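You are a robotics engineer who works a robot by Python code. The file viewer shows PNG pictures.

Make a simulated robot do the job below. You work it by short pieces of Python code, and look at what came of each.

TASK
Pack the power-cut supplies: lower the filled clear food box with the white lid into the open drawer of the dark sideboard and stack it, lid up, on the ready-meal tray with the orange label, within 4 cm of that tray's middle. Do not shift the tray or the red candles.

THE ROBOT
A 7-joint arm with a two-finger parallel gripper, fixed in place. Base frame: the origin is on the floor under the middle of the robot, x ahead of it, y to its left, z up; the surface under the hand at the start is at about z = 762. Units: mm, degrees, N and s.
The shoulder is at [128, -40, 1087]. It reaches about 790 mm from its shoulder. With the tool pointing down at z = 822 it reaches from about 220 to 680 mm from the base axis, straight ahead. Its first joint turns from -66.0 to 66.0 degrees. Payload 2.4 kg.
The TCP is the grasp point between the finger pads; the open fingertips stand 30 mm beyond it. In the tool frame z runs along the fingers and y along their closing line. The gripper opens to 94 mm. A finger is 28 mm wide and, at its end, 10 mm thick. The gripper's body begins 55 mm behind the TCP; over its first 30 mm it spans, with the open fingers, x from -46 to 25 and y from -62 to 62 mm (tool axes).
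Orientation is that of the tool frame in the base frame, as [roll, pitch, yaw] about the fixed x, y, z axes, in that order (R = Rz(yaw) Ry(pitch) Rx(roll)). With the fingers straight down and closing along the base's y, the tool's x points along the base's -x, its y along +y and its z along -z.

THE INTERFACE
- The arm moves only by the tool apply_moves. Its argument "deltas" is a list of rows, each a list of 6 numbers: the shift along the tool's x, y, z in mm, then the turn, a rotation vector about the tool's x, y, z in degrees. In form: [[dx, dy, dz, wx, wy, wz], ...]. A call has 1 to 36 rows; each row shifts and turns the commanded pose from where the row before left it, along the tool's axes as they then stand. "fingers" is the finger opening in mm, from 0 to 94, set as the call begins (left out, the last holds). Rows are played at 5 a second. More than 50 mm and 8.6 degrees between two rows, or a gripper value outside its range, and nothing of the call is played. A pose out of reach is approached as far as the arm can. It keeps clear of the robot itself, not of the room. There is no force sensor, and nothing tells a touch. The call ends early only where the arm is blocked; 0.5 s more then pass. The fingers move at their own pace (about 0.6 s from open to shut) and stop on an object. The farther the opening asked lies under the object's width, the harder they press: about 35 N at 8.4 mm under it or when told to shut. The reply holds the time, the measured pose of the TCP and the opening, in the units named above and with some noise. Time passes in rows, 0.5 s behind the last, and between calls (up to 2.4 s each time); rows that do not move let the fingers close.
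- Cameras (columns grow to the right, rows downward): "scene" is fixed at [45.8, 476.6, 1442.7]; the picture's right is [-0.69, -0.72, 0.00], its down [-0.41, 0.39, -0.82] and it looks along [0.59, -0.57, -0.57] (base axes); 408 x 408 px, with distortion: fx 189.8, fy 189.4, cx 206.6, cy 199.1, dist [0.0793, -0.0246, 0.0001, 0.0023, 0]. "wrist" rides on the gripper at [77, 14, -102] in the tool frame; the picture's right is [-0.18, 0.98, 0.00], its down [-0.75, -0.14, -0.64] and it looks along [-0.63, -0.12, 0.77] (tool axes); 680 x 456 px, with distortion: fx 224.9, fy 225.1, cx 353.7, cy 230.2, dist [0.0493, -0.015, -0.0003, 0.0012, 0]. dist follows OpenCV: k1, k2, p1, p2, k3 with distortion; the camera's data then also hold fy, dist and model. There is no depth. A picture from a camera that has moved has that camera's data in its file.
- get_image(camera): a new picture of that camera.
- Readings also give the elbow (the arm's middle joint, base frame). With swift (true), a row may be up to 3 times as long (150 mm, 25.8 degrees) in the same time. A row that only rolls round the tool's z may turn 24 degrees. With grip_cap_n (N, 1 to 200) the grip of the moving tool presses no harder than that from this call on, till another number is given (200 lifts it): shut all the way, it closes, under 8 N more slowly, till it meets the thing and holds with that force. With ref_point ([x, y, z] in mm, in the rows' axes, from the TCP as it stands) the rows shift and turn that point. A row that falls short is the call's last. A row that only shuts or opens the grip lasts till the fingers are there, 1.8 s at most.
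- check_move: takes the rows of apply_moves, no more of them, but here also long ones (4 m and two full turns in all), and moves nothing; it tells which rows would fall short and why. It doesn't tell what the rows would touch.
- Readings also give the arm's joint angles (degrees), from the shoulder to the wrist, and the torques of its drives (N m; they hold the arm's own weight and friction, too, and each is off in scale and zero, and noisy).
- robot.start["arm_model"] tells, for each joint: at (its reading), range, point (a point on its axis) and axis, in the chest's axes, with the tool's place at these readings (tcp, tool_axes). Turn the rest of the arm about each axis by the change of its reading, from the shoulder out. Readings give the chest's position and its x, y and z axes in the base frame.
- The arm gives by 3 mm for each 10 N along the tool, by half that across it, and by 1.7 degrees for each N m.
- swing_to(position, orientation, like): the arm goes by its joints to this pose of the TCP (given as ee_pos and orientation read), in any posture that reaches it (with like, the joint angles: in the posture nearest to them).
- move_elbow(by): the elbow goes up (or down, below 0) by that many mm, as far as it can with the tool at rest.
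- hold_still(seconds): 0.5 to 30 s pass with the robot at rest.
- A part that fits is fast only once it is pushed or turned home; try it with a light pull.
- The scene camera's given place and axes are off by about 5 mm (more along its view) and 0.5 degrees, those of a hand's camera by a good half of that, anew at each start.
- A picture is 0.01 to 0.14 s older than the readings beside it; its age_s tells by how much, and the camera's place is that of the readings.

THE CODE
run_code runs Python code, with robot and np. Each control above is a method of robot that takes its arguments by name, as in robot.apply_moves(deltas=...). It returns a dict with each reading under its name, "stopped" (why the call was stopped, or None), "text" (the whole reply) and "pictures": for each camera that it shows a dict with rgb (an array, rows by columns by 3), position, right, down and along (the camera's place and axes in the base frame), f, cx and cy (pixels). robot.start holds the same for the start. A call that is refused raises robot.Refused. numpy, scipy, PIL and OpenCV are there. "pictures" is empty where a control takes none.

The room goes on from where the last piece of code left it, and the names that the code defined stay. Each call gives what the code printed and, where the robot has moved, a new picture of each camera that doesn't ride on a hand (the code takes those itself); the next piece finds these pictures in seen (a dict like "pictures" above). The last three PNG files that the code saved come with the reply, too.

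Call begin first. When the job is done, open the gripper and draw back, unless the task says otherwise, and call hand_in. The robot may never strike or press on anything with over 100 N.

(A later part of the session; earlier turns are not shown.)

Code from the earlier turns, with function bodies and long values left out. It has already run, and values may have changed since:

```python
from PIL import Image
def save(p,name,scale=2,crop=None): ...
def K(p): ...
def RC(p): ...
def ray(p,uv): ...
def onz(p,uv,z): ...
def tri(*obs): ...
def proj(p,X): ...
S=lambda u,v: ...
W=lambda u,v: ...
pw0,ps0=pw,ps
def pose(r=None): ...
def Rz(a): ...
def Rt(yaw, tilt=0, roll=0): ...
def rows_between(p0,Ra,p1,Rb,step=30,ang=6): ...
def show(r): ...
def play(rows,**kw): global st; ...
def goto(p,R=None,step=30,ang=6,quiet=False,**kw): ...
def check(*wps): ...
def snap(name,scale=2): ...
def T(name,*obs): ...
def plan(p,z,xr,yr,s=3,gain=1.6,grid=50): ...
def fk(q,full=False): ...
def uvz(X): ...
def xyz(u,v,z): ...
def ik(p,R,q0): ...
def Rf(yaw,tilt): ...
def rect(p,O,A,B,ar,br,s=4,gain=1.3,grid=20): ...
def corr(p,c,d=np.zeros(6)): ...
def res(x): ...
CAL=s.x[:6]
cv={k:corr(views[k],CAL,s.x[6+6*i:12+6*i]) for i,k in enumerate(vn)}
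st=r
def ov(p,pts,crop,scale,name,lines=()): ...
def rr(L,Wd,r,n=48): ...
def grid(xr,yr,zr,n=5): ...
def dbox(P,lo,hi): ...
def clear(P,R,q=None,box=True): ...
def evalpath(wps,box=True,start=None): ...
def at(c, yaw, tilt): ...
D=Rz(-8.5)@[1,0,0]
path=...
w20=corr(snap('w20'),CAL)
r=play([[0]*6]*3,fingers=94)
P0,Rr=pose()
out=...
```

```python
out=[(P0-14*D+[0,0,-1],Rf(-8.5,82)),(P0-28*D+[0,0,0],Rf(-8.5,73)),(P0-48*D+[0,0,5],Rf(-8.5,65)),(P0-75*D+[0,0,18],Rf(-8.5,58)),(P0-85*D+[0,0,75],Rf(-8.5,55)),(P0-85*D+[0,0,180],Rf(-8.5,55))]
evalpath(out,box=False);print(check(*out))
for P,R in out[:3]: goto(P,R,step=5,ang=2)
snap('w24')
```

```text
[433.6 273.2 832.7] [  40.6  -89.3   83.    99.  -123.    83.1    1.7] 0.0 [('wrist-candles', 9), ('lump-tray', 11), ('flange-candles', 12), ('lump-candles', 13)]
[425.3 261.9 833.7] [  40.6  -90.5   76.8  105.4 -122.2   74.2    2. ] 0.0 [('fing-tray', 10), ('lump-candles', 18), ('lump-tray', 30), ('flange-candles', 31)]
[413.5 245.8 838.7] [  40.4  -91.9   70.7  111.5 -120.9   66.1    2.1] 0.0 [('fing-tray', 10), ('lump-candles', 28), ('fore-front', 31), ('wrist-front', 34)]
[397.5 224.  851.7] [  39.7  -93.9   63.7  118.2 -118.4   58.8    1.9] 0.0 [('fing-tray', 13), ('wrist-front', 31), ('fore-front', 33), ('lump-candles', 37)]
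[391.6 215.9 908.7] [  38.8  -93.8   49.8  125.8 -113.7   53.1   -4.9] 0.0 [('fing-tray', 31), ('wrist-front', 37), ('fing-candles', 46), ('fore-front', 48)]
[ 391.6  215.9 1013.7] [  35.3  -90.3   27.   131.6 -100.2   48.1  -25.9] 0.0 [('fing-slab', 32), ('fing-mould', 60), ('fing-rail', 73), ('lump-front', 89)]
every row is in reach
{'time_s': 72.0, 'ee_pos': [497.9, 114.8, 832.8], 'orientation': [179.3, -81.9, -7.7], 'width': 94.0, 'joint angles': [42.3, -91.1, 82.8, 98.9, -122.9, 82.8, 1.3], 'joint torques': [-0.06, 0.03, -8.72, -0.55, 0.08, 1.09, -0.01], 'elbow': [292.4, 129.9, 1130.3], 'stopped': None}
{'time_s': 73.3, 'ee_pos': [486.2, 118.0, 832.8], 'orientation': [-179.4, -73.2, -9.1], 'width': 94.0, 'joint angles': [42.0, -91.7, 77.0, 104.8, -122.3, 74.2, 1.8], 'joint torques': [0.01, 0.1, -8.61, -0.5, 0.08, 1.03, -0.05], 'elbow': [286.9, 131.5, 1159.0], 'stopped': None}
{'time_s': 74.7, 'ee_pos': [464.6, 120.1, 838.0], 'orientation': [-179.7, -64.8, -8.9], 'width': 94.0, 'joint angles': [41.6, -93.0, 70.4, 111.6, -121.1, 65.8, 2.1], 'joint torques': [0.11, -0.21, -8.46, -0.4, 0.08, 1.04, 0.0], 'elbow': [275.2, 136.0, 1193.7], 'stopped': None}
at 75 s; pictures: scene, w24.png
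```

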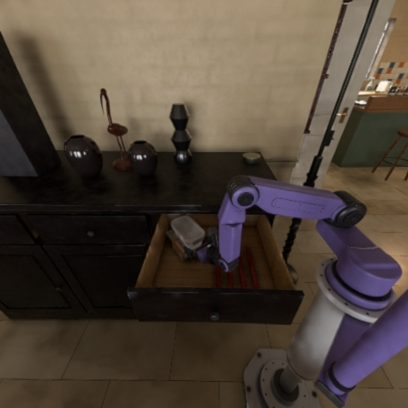

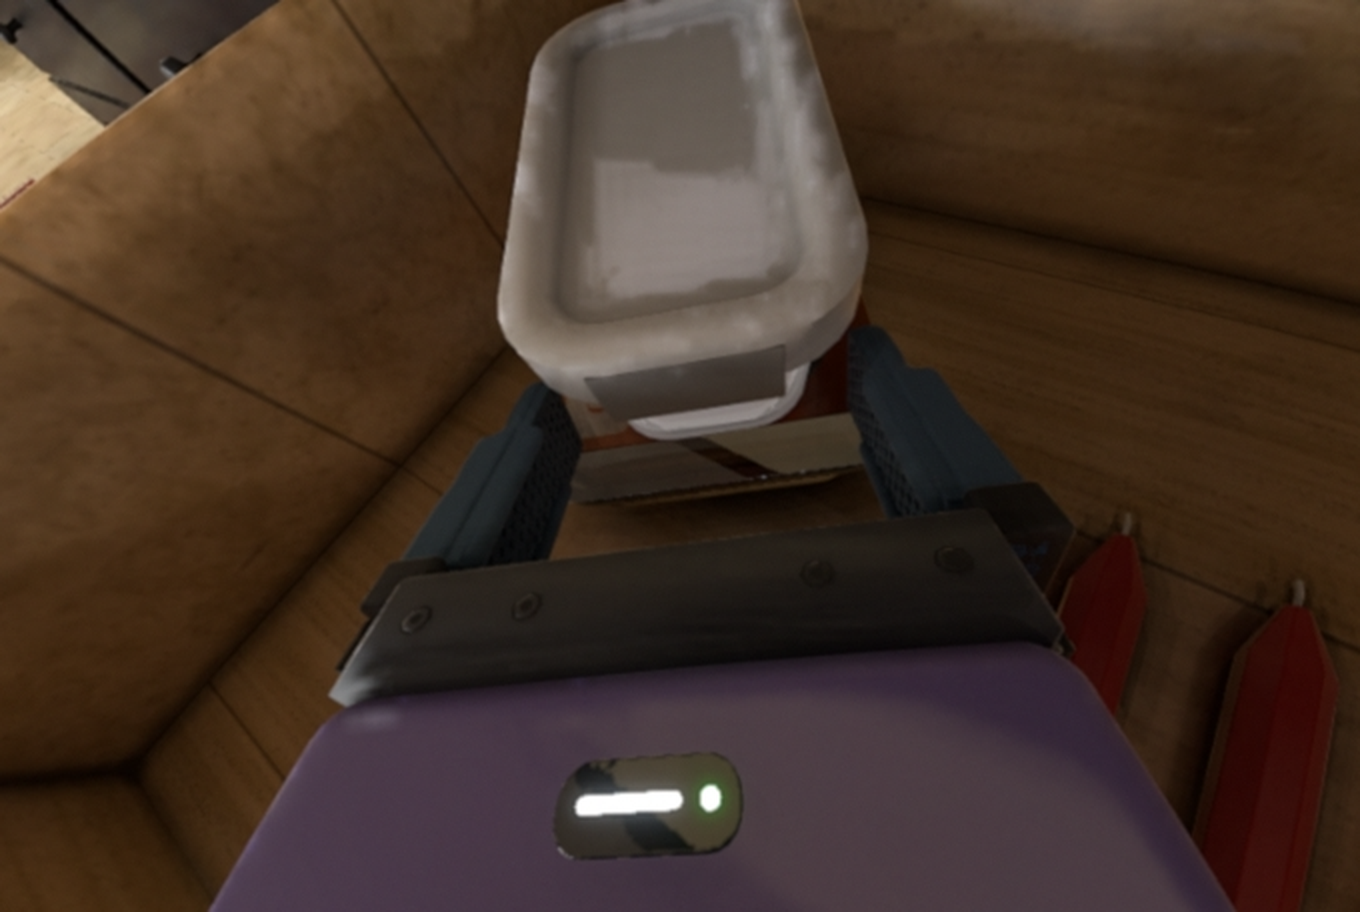

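```python
goto(*out[3],step=6,ang=2)
goto(*out[4],step=12,ang=2); w25=corr(snap('w25'),CAL)
goto(*out[5],step=20,ang=2)
goto(xyz(420,200,1130),Rf(-20,60),step=25,ang=4)
ps=robot.get_image(camera='scene')['pictures']['scene']
a=np.hstack([plan(w25,z,(420,720),(-30,240),2.4,gain=1.3) for z in(801,871)])
Image.fromarray(a).save('plan.png')
cr=(140,195,280,310)
Image.fromarray(np.hstack([np.array(Image.fromarray(np.asarray(p['rgb']).astype(np.uint8)).crop(cr).resize((700,575),Image.LANCZOS)) for p in(ps0,ps)])).save('s.png')
```

```text
{'time_s': 76.0, 'ee_pos': [438.9, 123.2, 852.1], 'orientation': [179.3, -58.0, -7.7], 'width': 94.0, 'joint angles': [40.4, -94.5, 63.3, 118.3, -118.3, 58.8, 1.2], 'joint torques': [0.02, 0.55, -7.82, -0.46, 0.02, 0.9, -0.07], 'elbow': [260.4, 132.4, 1226.7], 'stopped': None}
{'time_s': 77.5, 'ee_pos': [429.5, 128.2, 910.5], 'orientation': [-179.8, -54.7, -9.0], 'width': 94.0, 'joint angles': [38.7, -93.7, 49.2, 125.9, -113.2, 52.7, -5.3], 'joint torques': [0.72, -0.28, -7.37, -1.07, -0.15, 1.02, 0.01], 'elbow': [242.7, 111.1, 1290.0], 'stopped': None}
{'time_s': 79.1, 'ee_pos': [429.7, 124.4, 1011.7], 'orientation': [180.0, -55.1, -8.5], 'width': 94.0, 'joint angles': [34.5, -89.1, 26.8, 132.5, -101.0, 48.2, -25.2], 'joint torques': [0.01, 0.09, -6.05, -2.02, -0.34, 0.96, 0.05], 'elbow': [199.0, 49.6, 1367.0], 'stopped': None}
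{'time_s': 80.5, 'ee_pos': [435.1, 156.9, 1132.1], 'orientation': [-179.6, -59.9, -20.3], 'width': 94.0, 'joint angles': [21.6, -82.3, 12.9, 120.9, -72.9, 63.2, -52.8], 'joint torques': [0.42, 0.19, -5.64, -2.82, -0.79, 0.59, 0.02], 'elbow': [166.8, 29.1, 1399.2], 'stopped': None}
at 81 s; pictures: scene, w25.png, plan.png, s.png
```

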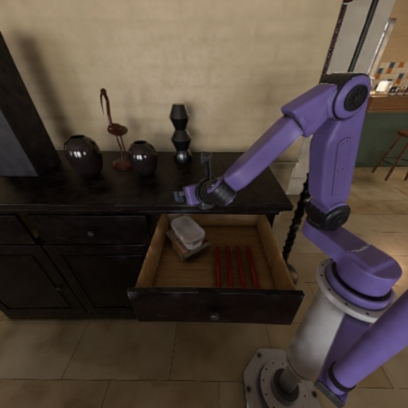

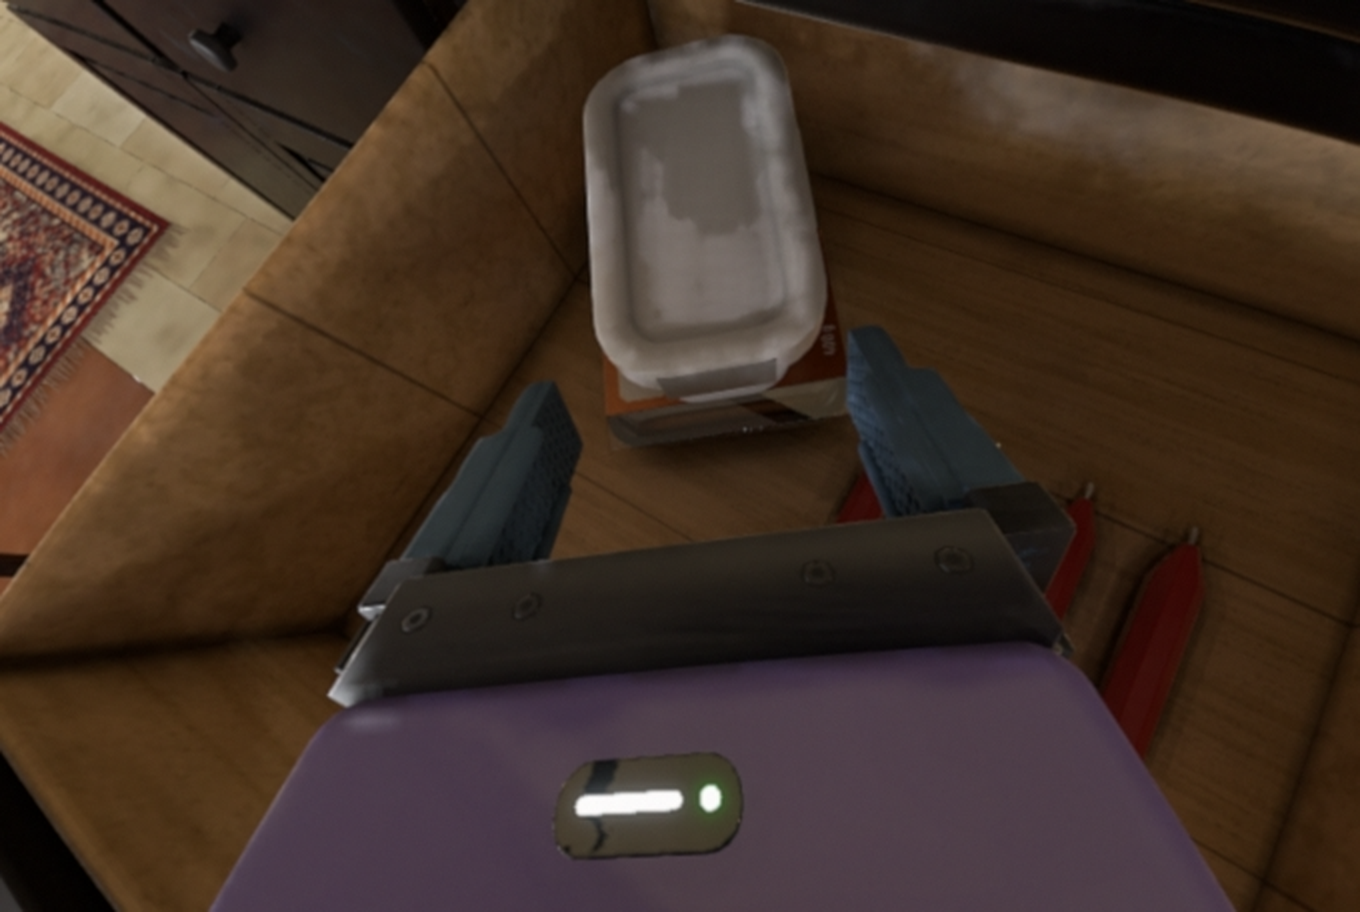

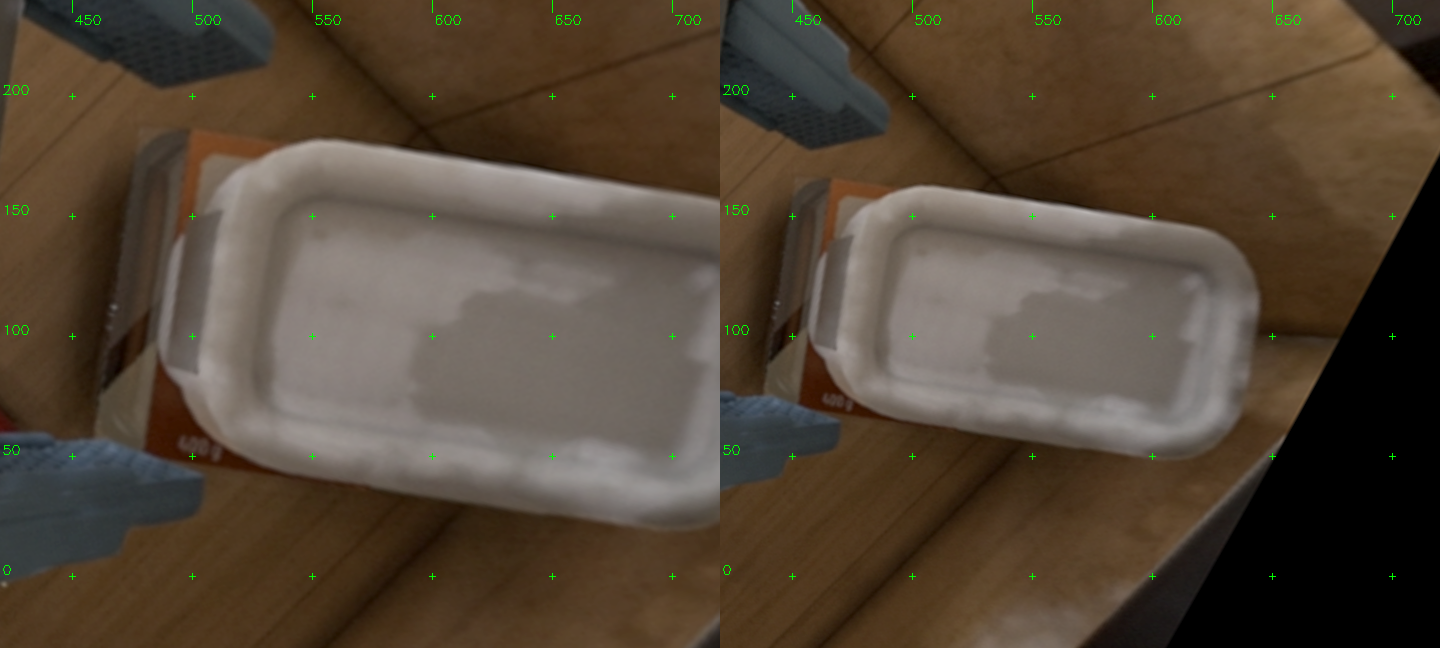

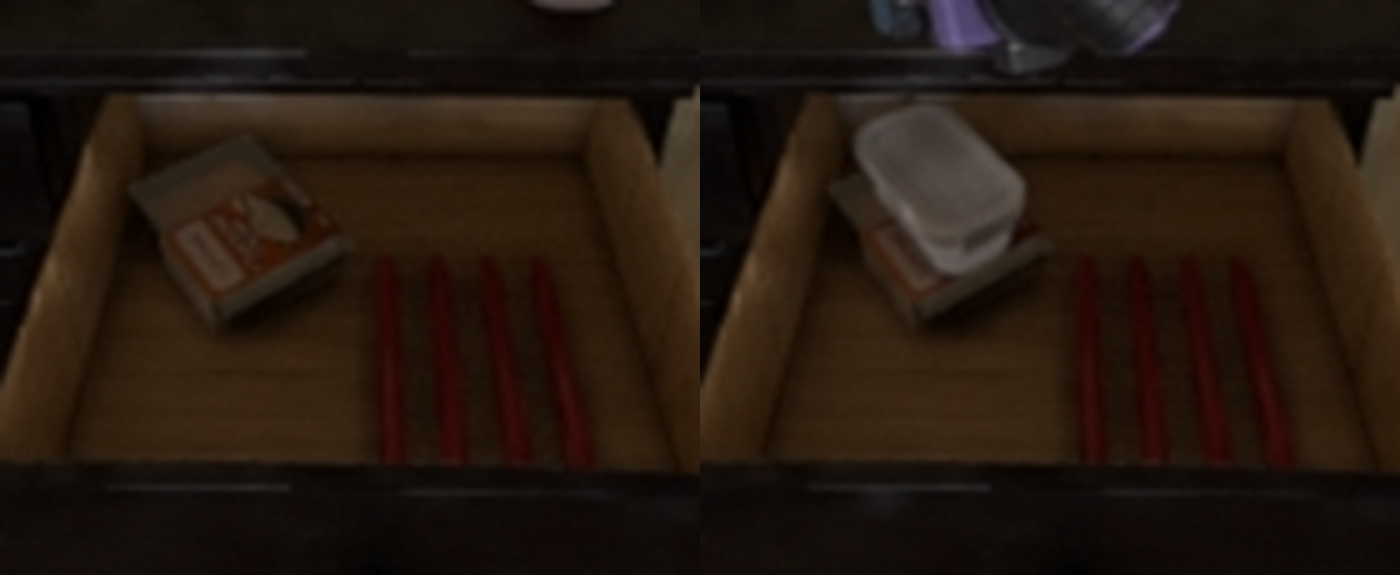

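Request:
hand_in()

```text
Handed in.
```

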